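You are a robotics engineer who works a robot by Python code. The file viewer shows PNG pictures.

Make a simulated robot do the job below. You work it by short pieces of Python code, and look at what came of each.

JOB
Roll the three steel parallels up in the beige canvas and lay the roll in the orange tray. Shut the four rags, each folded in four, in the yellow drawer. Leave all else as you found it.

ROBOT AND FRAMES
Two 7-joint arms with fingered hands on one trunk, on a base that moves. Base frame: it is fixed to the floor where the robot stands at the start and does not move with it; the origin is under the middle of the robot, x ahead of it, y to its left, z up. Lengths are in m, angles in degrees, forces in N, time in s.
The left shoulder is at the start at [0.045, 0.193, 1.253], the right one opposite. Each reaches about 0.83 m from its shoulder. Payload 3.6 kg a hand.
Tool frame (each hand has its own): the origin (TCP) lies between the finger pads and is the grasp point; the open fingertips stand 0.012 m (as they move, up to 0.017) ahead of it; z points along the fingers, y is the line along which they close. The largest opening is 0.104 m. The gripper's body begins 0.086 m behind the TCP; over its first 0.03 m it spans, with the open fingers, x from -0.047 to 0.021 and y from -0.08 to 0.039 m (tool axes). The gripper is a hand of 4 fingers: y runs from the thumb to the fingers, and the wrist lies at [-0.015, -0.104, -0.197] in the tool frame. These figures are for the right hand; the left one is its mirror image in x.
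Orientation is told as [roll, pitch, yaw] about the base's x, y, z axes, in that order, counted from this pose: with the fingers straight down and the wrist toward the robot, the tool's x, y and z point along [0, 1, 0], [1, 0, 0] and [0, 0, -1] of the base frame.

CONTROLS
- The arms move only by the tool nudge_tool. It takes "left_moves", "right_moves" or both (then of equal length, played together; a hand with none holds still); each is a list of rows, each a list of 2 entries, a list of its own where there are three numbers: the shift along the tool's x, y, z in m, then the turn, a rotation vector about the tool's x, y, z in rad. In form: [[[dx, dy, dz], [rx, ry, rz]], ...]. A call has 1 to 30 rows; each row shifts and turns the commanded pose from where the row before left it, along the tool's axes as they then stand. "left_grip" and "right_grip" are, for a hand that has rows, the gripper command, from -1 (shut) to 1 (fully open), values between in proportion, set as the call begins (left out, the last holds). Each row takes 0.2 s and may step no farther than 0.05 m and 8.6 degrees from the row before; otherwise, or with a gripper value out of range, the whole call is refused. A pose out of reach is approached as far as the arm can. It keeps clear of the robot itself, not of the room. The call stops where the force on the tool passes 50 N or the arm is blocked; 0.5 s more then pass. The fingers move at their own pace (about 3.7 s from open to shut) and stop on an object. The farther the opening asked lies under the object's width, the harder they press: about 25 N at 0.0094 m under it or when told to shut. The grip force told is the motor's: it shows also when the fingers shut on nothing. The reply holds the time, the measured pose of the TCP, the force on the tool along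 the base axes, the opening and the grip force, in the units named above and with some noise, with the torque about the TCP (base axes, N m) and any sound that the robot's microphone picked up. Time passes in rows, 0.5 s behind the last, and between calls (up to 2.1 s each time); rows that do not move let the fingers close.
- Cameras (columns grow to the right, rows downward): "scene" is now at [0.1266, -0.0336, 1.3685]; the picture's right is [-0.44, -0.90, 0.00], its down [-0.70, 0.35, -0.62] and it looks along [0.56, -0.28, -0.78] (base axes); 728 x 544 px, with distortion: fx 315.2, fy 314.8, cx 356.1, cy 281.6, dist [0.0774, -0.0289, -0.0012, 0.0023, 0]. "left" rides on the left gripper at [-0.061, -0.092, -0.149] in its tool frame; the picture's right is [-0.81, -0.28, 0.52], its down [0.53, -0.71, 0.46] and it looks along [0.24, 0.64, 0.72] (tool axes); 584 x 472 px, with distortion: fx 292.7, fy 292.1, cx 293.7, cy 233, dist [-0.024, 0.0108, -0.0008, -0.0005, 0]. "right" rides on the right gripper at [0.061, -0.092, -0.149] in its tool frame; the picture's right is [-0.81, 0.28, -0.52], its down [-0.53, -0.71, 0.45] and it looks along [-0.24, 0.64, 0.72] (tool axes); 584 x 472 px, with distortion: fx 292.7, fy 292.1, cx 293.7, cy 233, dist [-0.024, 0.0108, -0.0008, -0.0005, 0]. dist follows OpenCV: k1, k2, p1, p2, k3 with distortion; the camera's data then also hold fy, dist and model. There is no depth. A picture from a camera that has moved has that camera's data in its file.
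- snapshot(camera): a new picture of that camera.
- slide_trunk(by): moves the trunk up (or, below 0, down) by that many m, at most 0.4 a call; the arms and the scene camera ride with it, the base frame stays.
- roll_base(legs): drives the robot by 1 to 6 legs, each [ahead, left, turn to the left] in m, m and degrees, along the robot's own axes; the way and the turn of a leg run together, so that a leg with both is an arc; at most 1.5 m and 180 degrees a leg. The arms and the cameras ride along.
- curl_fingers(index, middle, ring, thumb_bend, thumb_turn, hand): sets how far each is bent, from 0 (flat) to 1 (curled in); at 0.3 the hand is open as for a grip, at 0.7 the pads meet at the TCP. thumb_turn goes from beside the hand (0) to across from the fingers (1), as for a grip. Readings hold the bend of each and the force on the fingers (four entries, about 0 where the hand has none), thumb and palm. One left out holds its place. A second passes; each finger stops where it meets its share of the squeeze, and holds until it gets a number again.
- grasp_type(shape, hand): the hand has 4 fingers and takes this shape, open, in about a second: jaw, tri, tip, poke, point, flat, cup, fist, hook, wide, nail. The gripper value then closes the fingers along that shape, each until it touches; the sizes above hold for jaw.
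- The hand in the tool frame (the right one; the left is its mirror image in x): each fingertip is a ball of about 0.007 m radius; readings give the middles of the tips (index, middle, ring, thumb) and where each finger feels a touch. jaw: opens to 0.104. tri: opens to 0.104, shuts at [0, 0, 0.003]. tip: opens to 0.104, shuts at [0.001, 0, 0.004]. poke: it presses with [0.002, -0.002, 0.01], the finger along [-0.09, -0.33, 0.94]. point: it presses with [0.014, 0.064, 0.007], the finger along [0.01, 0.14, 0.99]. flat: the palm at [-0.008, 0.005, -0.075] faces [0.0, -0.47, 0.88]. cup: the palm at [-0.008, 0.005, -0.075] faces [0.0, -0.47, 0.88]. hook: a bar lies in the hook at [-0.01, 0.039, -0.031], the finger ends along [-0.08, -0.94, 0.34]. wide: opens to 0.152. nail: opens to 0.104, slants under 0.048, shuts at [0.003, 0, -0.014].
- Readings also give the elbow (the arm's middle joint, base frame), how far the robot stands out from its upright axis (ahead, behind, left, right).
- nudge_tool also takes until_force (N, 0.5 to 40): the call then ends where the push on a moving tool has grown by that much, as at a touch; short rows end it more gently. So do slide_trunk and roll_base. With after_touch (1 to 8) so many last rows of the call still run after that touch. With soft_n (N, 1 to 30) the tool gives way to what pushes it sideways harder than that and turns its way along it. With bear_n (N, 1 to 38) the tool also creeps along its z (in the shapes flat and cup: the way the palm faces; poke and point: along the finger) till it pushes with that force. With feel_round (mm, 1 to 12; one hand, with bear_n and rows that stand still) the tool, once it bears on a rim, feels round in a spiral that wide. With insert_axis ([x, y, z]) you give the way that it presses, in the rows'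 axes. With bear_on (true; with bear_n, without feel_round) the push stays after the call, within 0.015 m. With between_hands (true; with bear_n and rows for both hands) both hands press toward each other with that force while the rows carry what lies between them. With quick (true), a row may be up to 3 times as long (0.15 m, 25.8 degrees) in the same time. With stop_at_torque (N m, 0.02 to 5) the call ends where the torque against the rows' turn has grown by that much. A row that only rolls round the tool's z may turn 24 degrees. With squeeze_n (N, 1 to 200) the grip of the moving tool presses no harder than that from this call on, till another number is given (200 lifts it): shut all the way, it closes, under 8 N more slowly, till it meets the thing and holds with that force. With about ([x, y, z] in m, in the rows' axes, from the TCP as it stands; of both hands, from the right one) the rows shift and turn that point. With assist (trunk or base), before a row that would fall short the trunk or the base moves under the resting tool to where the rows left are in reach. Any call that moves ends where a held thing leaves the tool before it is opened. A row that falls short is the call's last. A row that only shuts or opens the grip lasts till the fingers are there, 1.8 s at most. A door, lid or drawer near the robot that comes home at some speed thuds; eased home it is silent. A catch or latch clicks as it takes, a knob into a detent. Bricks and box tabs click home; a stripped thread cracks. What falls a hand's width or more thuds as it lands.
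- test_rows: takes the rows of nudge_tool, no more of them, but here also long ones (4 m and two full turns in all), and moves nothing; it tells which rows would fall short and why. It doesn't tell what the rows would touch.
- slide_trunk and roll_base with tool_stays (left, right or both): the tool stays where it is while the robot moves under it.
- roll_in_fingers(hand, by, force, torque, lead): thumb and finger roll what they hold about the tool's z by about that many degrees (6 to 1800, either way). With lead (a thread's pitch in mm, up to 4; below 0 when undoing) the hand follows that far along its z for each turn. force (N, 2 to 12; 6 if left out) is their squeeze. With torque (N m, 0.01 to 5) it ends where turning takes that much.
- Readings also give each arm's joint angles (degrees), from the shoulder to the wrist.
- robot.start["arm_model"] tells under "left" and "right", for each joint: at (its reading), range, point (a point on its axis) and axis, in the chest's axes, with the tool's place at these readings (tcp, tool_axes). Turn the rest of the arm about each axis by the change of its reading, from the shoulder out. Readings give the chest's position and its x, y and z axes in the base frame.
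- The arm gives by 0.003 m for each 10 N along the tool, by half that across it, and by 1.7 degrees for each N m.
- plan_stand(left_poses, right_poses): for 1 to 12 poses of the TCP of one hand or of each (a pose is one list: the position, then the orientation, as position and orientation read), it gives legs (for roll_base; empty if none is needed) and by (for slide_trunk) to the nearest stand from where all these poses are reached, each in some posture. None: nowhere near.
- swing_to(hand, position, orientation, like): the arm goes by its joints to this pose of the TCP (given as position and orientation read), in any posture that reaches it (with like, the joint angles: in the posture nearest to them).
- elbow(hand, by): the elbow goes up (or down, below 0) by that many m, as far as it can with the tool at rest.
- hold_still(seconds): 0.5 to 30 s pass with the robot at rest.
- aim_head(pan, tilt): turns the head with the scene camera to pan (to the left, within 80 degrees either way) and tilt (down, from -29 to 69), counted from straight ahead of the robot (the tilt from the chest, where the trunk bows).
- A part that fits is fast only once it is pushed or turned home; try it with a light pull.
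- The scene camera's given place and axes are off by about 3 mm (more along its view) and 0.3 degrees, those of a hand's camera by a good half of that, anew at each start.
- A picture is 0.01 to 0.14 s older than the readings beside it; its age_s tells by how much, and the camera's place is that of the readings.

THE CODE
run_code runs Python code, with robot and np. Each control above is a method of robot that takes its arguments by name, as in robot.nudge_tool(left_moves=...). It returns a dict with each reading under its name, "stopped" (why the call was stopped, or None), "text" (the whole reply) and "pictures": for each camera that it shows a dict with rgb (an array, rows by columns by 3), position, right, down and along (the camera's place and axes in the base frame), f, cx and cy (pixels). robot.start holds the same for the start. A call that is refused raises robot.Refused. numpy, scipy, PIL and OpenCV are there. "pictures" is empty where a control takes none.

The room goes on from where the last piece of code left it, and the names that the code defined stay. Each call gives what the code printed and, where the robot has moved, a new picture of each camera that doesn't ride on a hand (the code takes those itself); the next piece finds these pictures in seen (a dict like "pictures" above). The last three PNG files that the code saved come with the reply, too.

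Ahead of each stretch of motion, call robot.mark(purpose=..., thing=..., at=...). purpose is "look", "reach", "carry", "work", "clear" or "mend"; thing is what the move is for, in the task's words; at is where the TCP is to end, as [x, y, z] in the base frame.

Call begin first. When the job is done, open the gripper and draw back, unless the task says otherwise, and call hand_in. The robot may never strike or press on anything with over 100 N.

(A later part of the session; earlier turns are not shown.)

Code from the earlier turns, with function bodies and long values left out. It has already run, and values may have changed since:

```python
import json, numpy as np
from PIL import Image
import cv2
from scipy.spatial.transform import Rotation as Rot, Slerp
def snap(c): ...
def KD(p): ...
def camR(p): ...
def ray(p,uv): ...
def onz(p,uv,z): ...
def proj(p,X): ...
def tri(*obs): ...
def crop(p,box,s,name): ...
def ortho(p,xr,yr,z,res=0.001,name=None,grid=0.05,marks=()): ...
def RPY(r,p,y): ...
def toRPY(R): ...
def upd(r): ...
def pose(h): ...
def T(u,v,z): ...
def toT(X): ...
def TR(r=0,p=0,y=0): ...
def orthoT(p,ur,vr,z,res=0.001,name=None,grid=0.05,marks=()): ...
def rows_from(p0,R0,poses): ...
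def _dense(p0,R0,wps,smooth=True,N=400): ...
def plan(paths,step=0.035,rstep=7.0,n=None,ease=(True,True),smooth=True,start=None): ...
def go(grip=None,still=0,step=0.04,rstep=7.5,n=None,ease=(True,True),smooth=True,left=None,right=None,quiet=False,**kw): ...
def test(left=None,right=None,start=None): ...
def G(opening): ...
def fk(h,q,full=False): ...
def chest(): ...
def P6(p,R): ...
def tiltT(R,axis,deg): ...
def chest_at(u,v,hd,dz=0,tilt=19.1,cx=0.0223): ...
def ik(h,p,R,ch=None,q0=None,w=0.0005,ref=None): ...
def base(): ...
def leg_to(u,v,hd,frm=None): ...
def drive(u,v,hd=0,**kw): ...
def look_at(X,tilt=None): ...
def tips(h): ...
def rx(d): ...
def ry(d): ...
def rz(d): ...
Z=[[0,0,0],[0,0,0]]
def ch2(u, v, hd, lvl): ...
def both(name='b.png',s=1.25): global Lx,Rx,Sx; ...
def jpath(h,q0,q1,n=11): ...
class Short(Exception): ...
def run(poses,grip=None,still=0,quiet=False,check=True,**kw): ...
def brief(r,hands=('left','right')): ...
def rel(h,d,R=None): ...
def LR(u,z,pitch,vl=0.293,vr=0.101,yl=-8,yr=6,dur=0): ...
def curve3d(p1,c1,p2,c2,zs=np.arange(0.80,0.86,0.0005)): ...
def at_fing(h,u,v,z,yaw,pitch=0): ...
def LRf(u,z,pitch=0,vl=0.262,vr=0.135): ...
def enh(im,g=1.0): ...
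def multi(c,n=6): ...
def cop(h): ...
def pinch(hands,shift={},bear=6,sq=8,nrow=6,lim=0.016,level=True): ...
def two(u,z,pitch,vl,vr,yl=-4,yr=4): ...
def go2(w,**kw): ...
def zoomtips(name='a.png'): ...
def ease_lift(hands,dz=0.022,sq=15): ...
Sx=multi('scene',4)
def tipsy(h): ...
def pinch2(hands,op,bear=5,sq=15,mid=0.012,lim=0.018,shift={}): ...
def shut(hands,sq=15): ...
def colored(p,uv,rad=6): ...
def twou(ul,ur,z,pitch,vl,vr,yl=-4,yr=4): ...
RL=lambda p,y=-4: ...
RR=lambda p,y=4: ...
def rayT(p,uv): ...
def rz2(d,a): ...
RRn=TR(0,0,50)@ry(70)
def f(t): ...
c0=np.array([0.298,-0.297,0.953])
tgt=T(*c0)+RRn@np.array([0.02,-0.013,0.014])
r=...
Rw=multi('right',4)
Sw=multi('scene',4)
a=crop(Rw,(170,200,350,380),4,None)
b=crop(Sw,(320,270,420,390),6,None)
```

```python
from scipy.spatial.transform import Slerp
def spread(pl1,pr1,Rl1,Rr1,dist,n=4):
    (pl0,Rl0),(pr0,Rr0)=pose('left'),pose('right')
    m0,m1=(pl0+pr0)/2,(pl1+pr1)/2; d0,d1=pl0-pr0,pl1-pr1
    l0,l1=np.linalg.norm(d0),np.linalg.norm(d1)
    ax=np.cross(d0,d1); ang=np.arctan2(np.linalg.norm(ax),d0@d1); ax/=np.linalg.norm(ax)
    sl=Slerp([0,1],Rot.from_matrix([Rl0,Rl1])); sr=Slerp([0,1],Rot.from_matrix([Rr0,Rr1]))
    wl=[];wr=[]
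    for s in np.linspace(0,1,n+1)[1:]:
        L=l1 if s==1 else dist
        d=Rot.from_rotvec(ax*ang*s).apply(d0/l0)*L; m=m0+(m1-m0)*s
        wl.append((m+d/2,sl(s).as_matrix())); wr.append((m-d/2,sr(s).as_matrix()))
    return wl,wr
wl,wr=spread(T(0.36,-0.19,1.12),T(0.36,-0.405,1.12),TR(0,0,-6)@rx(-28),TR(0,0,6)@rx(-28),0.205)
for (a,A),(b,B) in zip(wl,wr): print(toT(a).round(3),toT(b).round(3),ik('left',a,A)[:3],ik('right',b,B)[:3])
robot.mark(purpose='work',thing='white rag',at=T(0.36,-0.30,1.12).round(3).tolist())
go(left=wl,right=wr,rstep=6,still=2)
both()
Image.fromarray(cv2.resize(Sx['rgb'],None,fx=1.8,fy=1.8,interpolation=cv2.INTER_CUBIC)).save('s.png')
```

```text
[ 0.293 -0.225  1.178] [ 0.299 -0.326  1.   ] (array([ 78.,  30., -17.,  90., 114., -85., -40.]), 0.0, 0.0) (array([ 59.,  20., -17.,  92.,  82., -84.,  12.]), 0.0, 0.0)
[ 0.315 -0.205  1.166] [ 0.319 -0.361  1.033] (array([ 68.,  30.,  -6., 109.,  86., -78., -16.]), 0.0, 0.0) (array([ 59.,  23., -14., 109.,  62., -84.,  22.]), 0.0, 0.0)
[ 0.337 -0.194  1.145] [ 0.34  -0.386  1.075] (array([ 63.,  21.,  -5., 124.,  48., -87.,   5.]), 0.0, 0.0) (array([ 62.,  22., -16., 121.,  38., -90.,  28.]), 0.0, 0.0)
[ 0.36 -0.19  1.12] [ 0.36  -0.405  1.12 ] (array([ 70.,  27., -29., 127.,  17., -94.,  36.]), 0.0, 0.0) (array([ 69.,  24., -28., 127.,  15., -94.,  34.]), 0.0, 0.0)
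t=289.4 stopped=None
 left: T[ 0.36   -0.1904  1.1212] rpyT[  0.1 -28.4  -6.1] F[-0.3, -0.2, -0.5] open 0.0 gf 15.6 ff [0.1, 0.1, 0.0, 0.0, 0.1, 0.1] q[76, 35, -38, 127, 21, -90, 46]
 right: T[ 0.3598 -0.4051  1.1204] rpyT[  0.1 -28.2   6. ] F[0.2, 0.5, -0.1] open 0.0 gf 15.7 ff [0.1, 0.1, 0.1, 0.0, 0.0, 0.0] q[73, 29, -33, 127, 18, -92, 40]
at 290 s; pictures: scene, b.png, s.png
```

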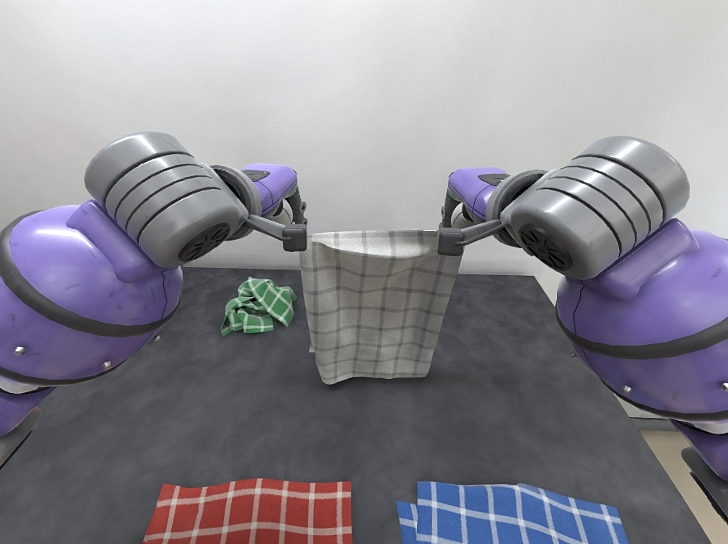

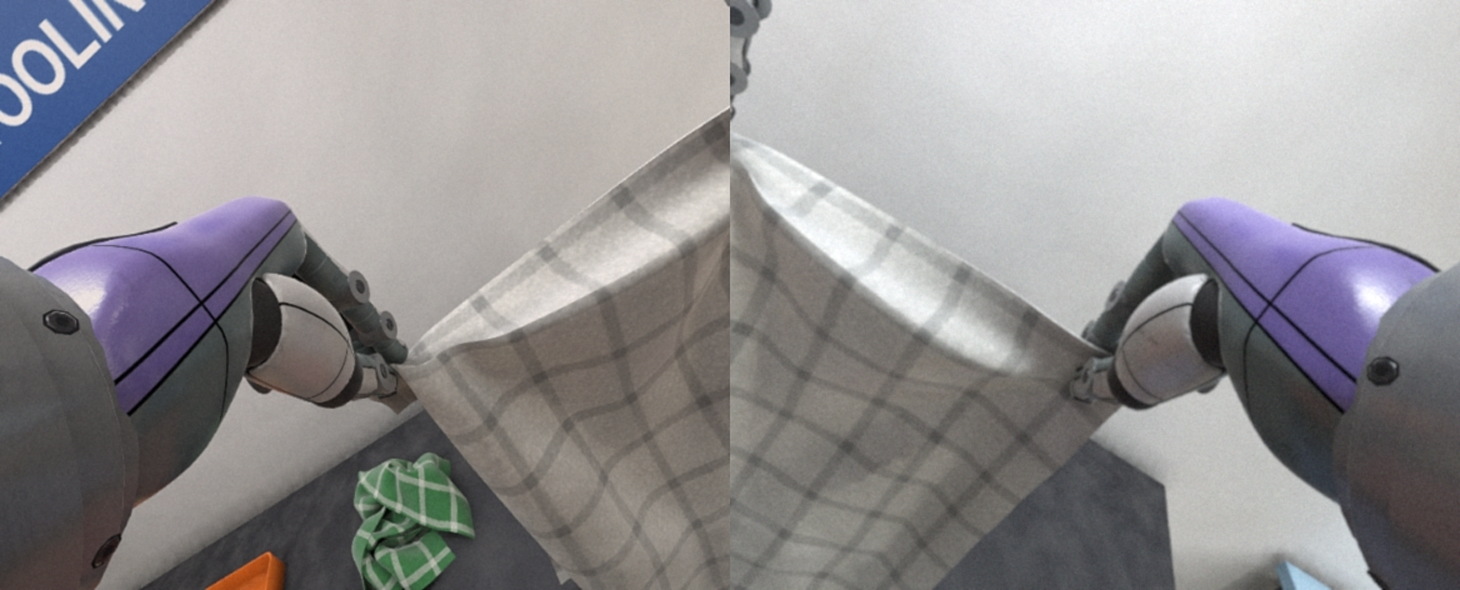

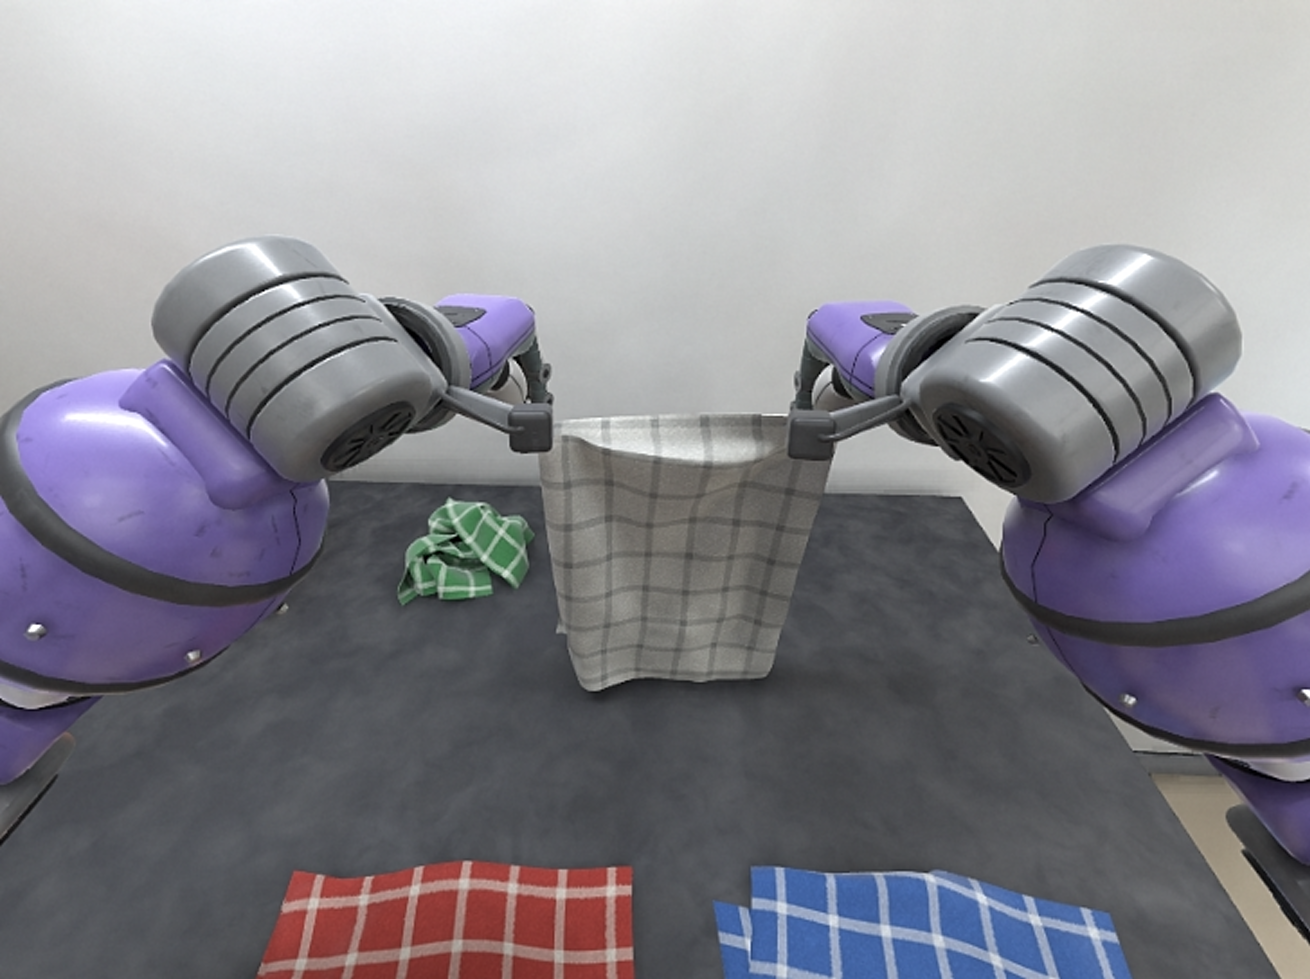

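```python
robot.mark(purpose='carry',thing='white rag',at=T(0.37,0.21,1.09).round(3).tolist())
drive(-0.39,0.21,0)
look_at(T(0.2,0.21,0.83))
kw_=dict(vl=0.305,vr=0.083,yl=-4,yr=4)
test(left=[two(0.37,1.09,-25,**kw_)[0],two(0.035,0.823,-38,**kw_)[0]],right=[two(0.37,1.09,-25,**kw_)[1],two(0.035,0.823,-38,**kw_)[1]])
print(toT(pose('left')[0]),toT(pose('right')[0]))
both()
```

```text
t=294.6 stopped=None
 left: T[0.1664 0.3096 1.1206] rpyT[  0.2 -28.4  -6.1] F[-0.3, -0.2, -0.6] open 0.0 gf 15.2 ff [0.0, 0.1, 0.1, 0.0, 0.1, 0.0] q[76, 35, -38, 127, 21, -90, 46]
 right: T[0.1671 0.0944 1.1196] rpyT[  0.2 -28.2   6.1] F[-0.1, 0.5, -0.3] open 0.0 gf 14.5 ff [0.1, 0.1, 0.0, 0.1, 0.0, 0.1] q[73, 29, -33, 127, 18, -92, 40]
base [-0.39  0.2   0.14] out [0.59, 0.26, 0.43, 0.41]
head [1.3, 47.6]
every row is in reach
[0.1661 0.3106 1.1207] [0.1669 0.0953 1.1197]
at 296 s; pictures: scene, b.png
```

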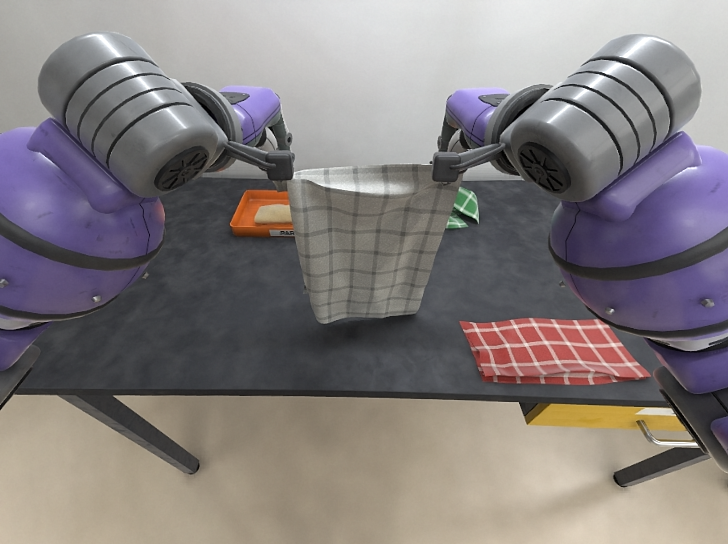

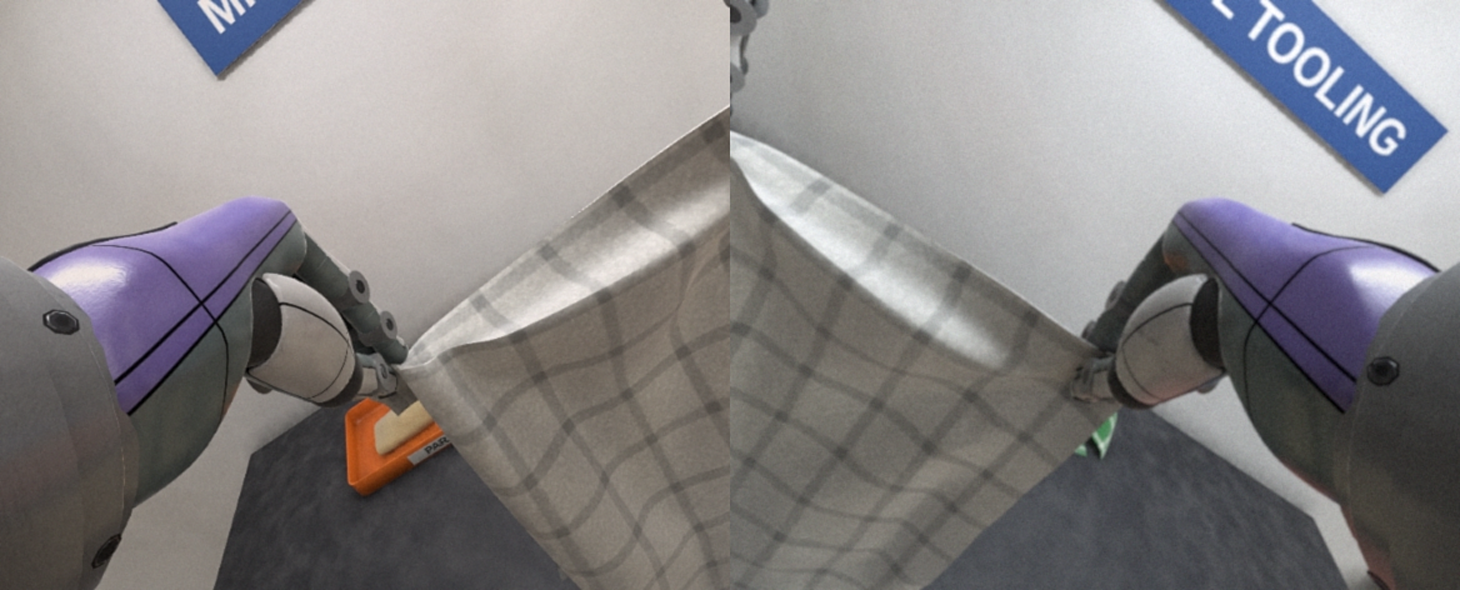

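```python
robot.mark(purpose='work',thing='white rag',at=T(0.035,0.195,0.823).round(3).tolist())
go2([two(0.335,1.10,-25,**kw_)],step=0.03,still=1)
go2([two(0.290,1.055,-26,**kw_),two(0.175,0.940,-32,**kw_),two(0.10,0.875,-36,**kw_)],step=0.022,rstep=5)
both()
S=multi('scene',4)
orthoT(S,(-0.05,0.42),(-0.05,0.45),0.803,0.0006,'a.png')
```

```text
t=297.8 stopped=None
 left: T[0.3347 0.3044 1.1005] rpyT[ -0.2 -24.9  -4.1] F[-0.8, -1.5, -0.1] open 0.0 gf 15.5 ff [0.0, 0.0, 0.0, 0.0, 0.1, 0.0] q[89, 20, -42, 81, 21, -68, 34]
 right: T[0.3348 0.0836 1.1002] rpyT[  0.1 -25.2   3.9] F[0.3, 2.2, -0.4] open 0.0 gf 15.1 ff [0.1, 0.0, 0.0, 0.1, 0.0, 0.0] q[85, 18, -35, 82, 19, -69, 29]
t=301.8 stopped=None
 left: T[0.1004 0.3052 0.8743] rpyT[ -0.  -35.9  -4.3] F[-0.8, -2.9, -0.5] open 0.0 gf 15.1 ff [0.1, 0.0, 0.0, 0.0, 0.0, 0.0] q[33, 38, -48, 123, -32, -57, 68]
 right: T[0.0989 0.0825 0.8757] rpyT[  0.1 -35.9   3.8] F[0.8, 3.3, -0.3] open 0.0 gf 14.8 ff [0.1, 0.0, 0.0, 0.0, 0.1, 0.0] q[26, 34, -38, 124, -30, -52, 61]
at 302 s; pictures: scene, b.png, a.png
```

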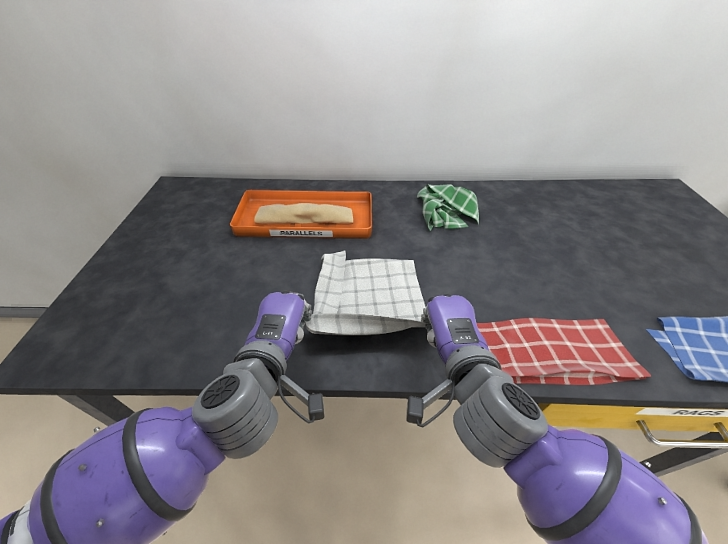

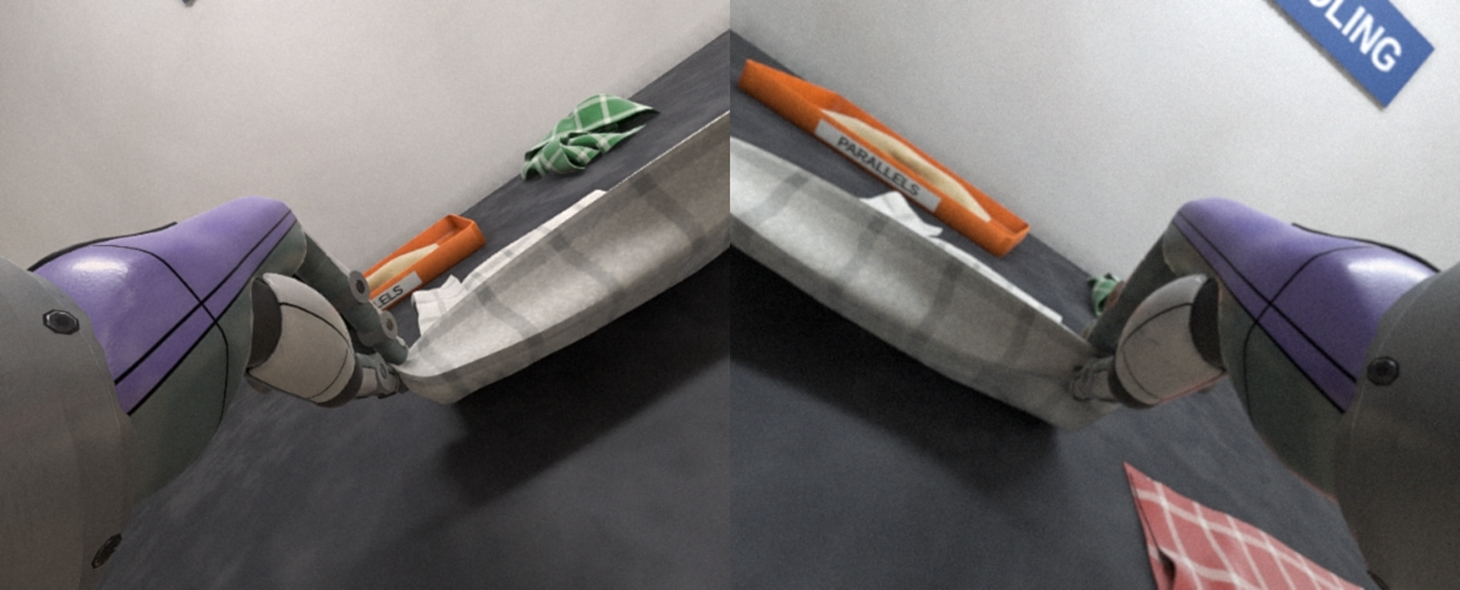

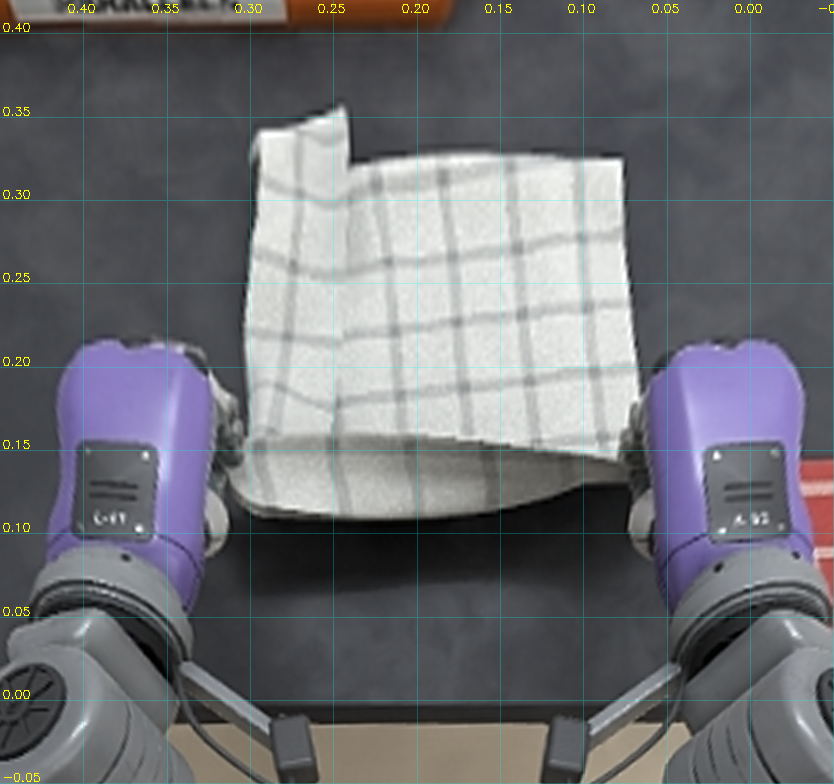

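```python
kw_=dict(vl=0.303,vr=0.084,yl=-4,yr=4)
go2([two(0.065,0.843,-40,**kw_),two(0.022,0.824,-44,**kw_)],step=0.02,rstep=5)
both()
S=multi('scene',4)
orthoT(S,(-0.05,0.42),(-0.05,0.45),0.803,0.0006,'a.png')
```

```text
t=303.3 stopped=None
 left: T[0.022  0.3035 0.8235] rpyT[ -0.1 -44.   -3.8] F[-0.4, -0.9, -0.2] open 0.0 gf 15.3 ff [0.1, 0.1, 0.0, 0.1, 0.0, 0.0] q[15, 37, -50, 119, -68, -52, 91]
 right: T[0.0228 0.0834 0.8241] rpyT[ -0.3 -43.7   4.2] F[0.5, 1.6, 0.1] open 0.0 gf 15.2 ff [0.0, 0.1, 0.0, 0.0, 0.0, 0.0] q[4, 30, -34, 120, -69, -38, 84]
at 303 s; pictures: scene, b.png, a.png
```

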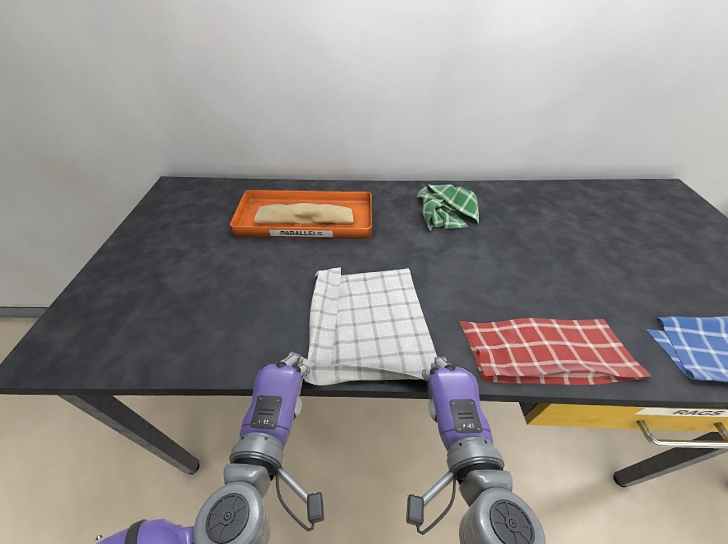

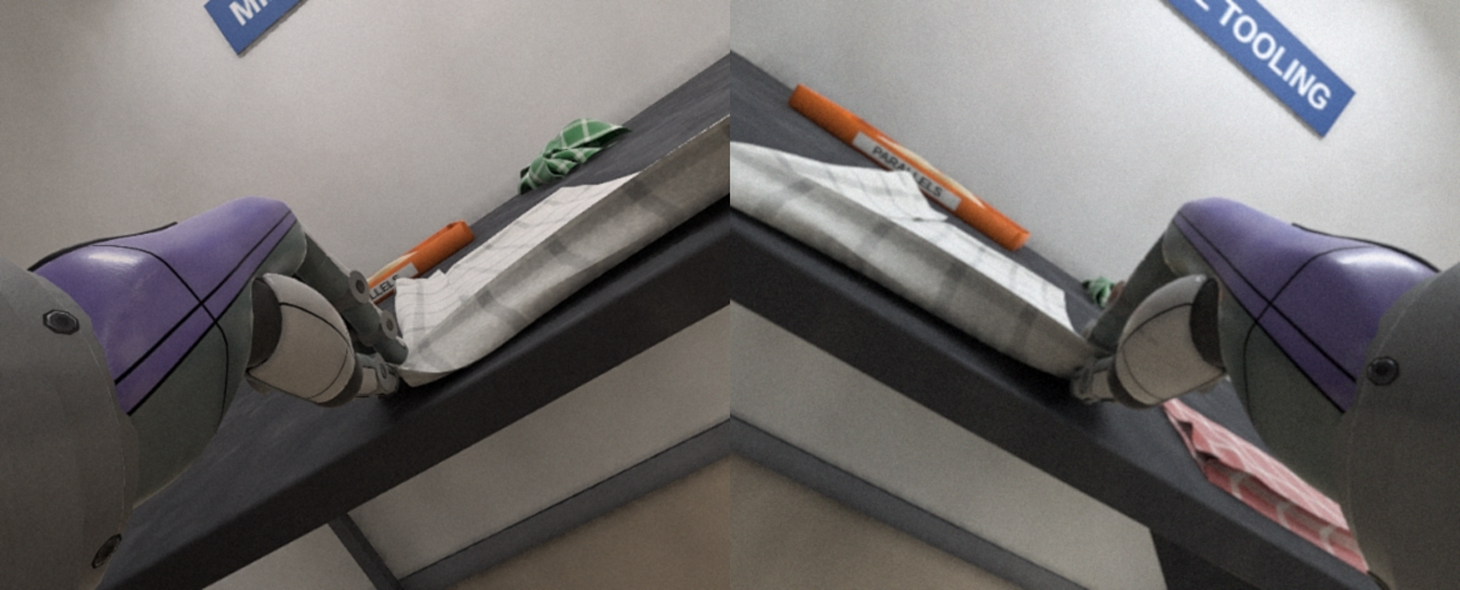

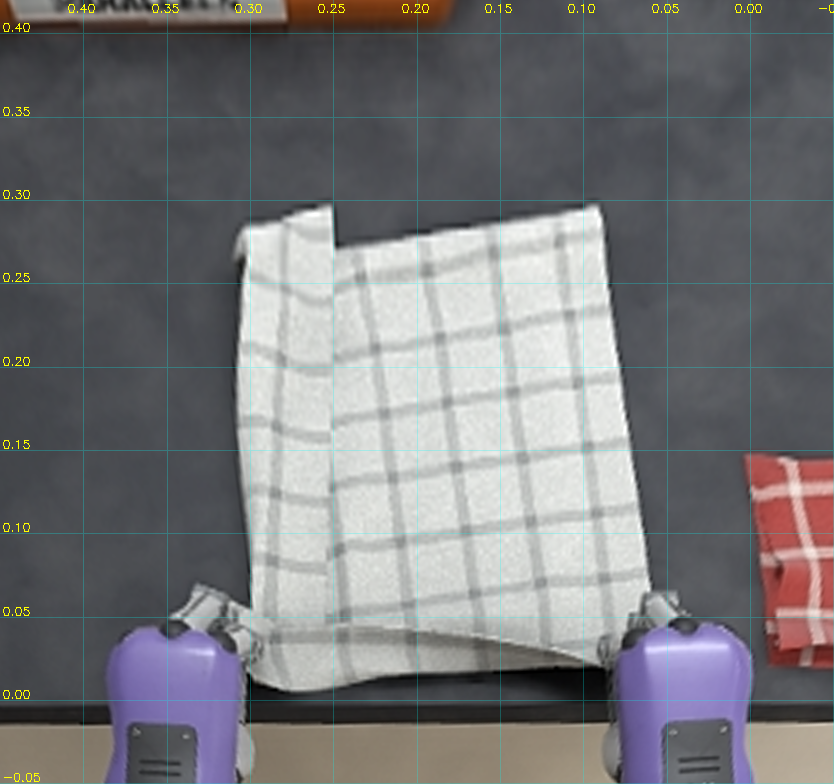

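```python
robot.mark(purpose='clear',thing='white rag',at=T(0.06,0.36,0.90).round(3).tolist())
go(left=[(T(0.020,0.303,0.830),RL(-44))],n=4,grip={'left':G(0.035)})
go(left=[(T(0.0,0.325,0.842),RL(-38)),(T(0.06,0.35,0.89),RL(-15))],step=0.02,rstep=6)
both()
S=multi('scene',4)
orthoT(S,(-0.05,0.42),(-0.05,0.45),0.803,0.0006,'a.png')
```

```text
t=304.4 stopped=None
 left: T[0.0202 0.3037 0.8298] rpyT[ -0.  -44.   -3.9] F[-0.2, 0.5, -0.2] open 0.0337 gf 0.0 ff [0.1, 0.1, 0.1, 0.0, 0.0, 0.1] q[15, 38, -50, 120, -67, -52, 89]
t=306.0 stopped=None
 left: T[0.0604 0.3497 0.8906] rpyT[  0.3 -15.2  -4.1] F[-0.2, 0.4, -0.4] open 0.034 gf 0.0 ff [0.0, 0.1, 0.0, 0.1, 0.0, 0.1] q[39, 47, -42, 134, 4, -74, 56]
at 306 s; pictures: scene, b.png, a.png
```

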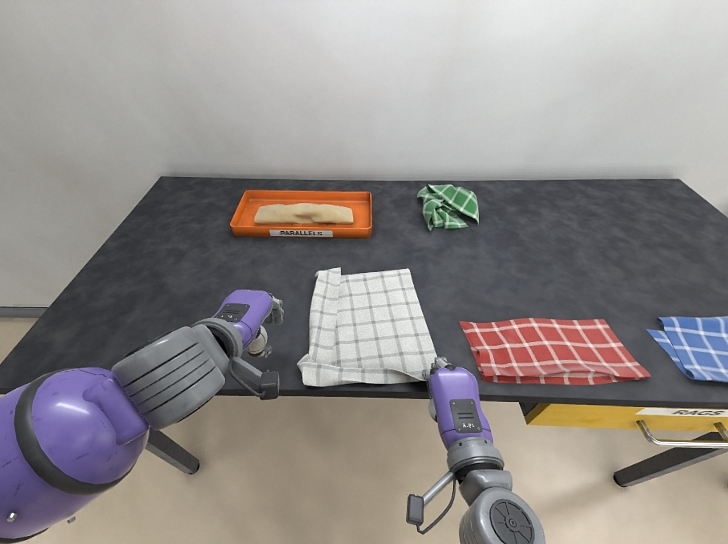

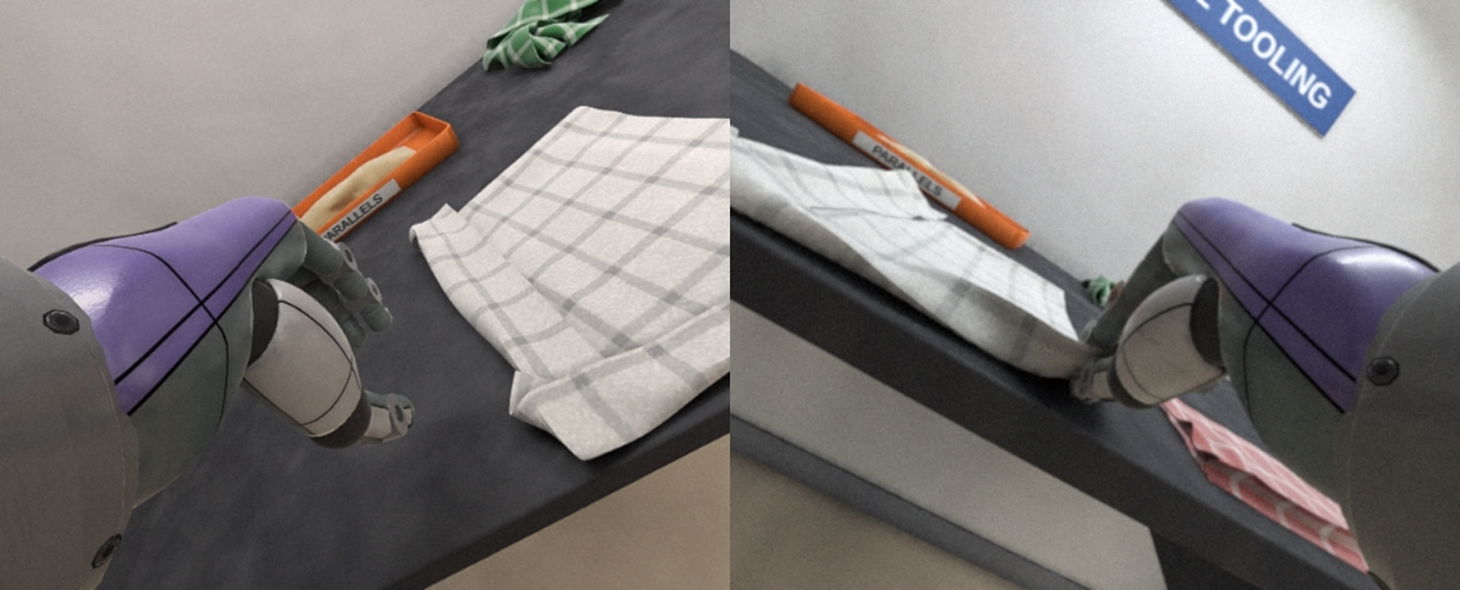

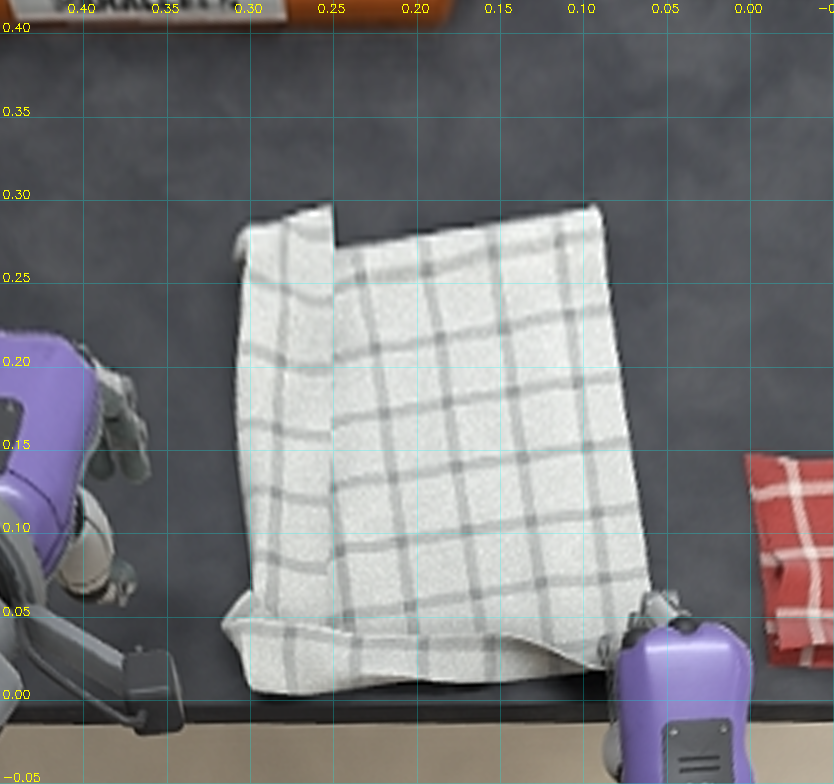

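```python
wr=[(T(0.09,0.11,0.93),TR(0,0,10)@rx(-42)),(T(0.16,0.15,1.08),TR(0,0,22)@rx(-42)),(T(0.19,0.16,1.20),TR(0,0,35)@rx(-45))]
wl=[(T(0.10,0.40,0.93),TR(0,0,-4)@rx(-10)@ry(-10)),(T(0.13,0.40,0.96),TR(0,0,-4)@ry(-30)),(T(0.14,0.38,0.97),TR(0,0,-4)@ry(-50))]
robot.mark(purpose='mend',thing='white rag',at=T(0.19,0.16,1.20).round(3).tolist())
go(left=wl,right=wr,step=0.035,rstep=6,still=2)
look_at(T(0.19,0.18,0.99))
both()
Image.fromarray(cv2.resize(Sx['rgb'],None,fx=1.8,fy=1.8,interpolation=cv2.INTER_CUBIC)).save('s.png')
```

```text
t=309.3 stopped=None
 left: T[0.1401 0.3793 0.9699] rpyT[-50.2  -0.1  -4.2] F[-0.3, 0.7, 0.0] open 0.034 gf 0.0 ff [0.0, 0.0, 0.1, 0.0, 0.0, 0.0] q[48, 53, -23, 101, 89, -49, 27]
 right: T[0.1873 0.1602 1.2018] rpyT[ -0.1 -45.5  35.1] F[0.0, 0.2, 0.1] open 0.0 gf 14.8 ff [0.0, 0.0, 0.1, 0.0, 0.0, 0.0] q[81, 39, -38, 119, 41, -53, 30]
head [-2.9, 37.0]
at 311 s; pictures: scene, b.png, s.png
```

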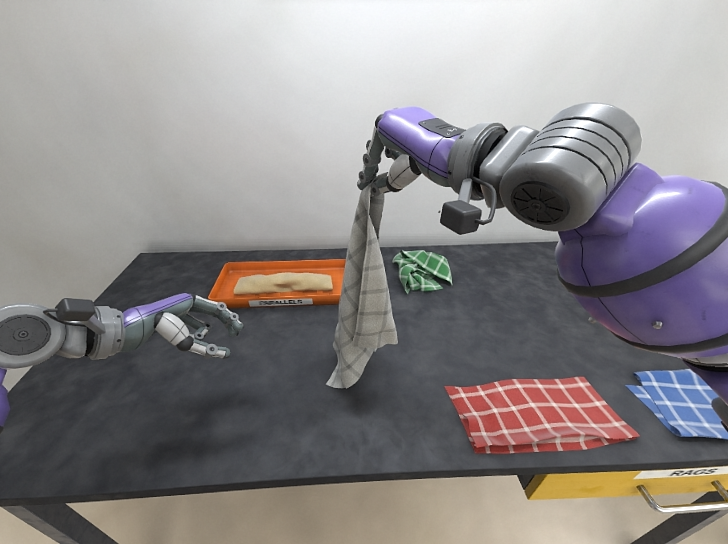

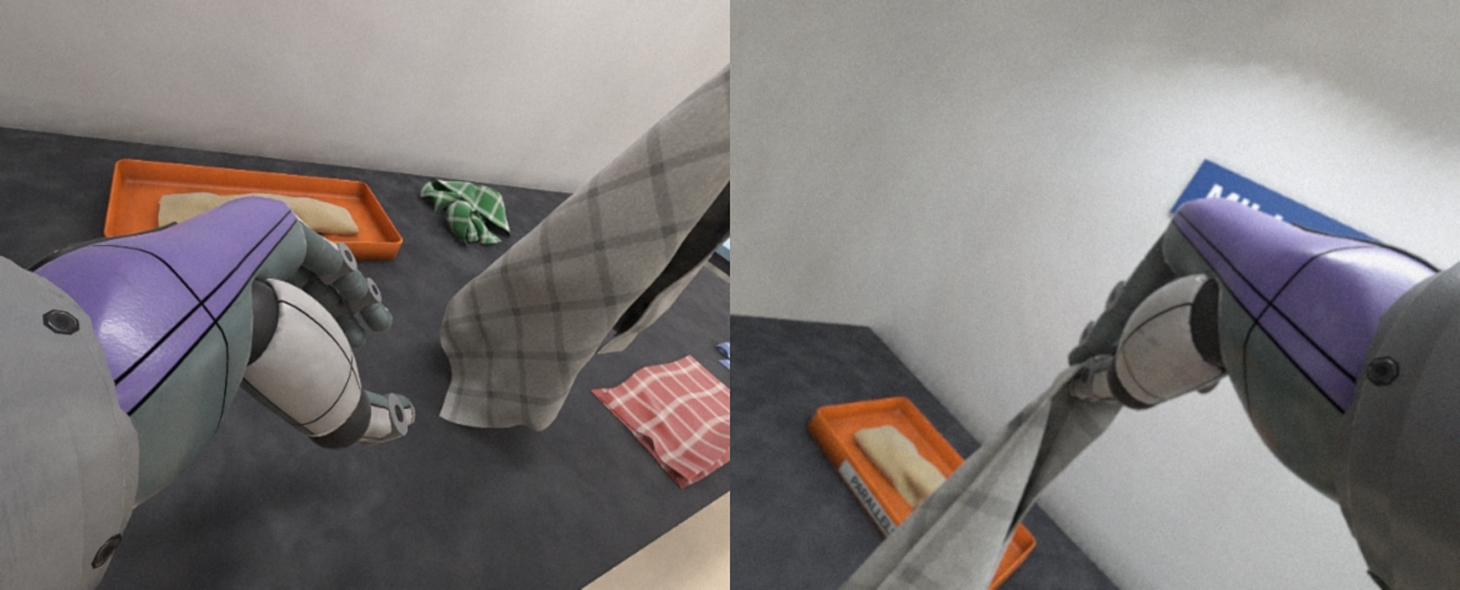

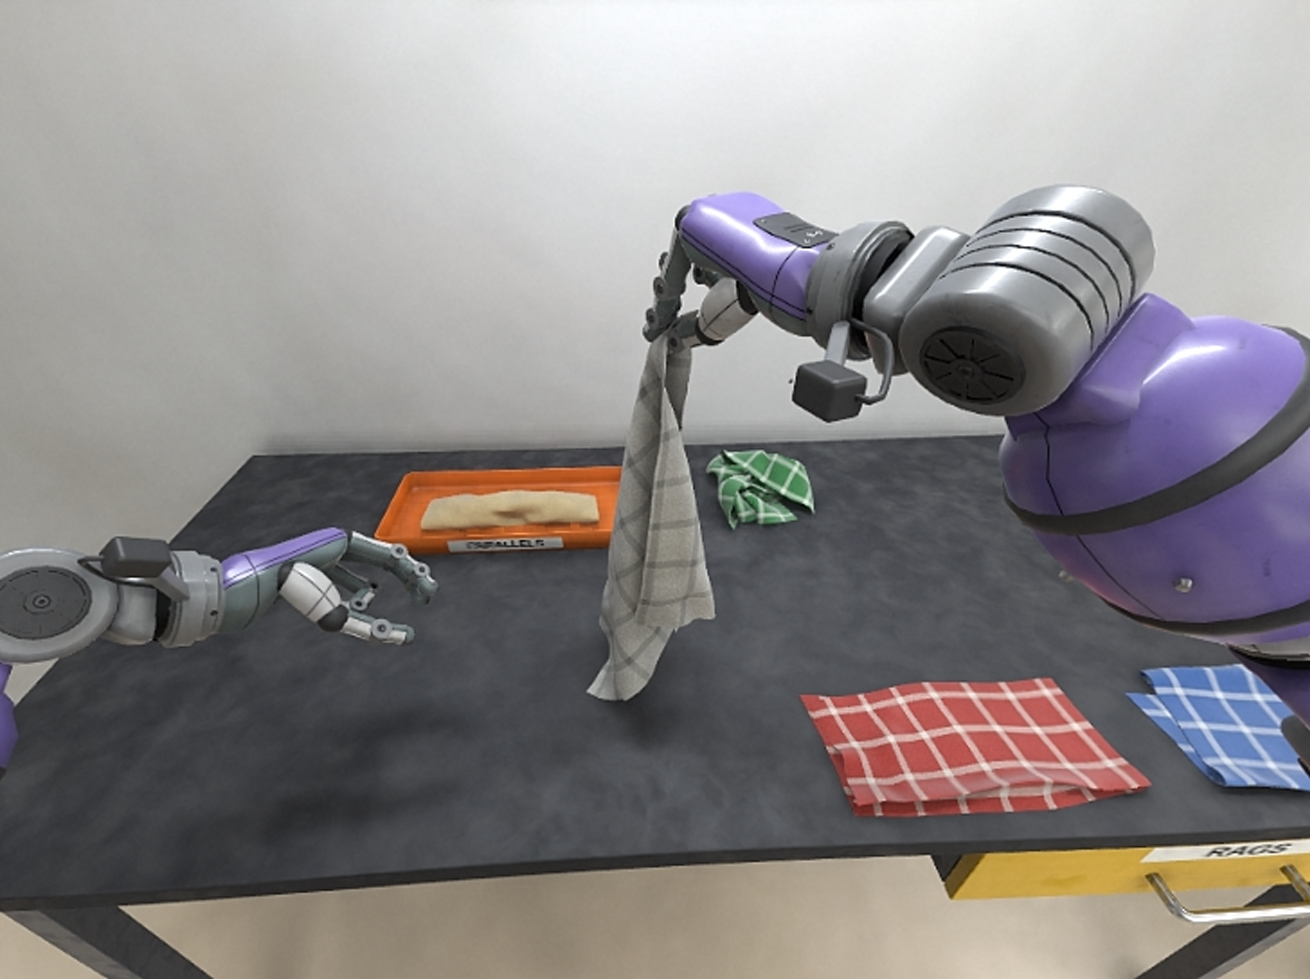

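```python
Lw=multi('left',8); Rw=multi('right',8); Sw=multi('scene',8)
crop(Sw,(315,175,410,400),5.5,'s.png'); crop(Lw,(340,40,584,360),4,'a.png'); crop(Rw,(80,260,340,472),4.5,'b.png')
```

```text
at 313 s; pictures: s.png, a.png, b.png
```

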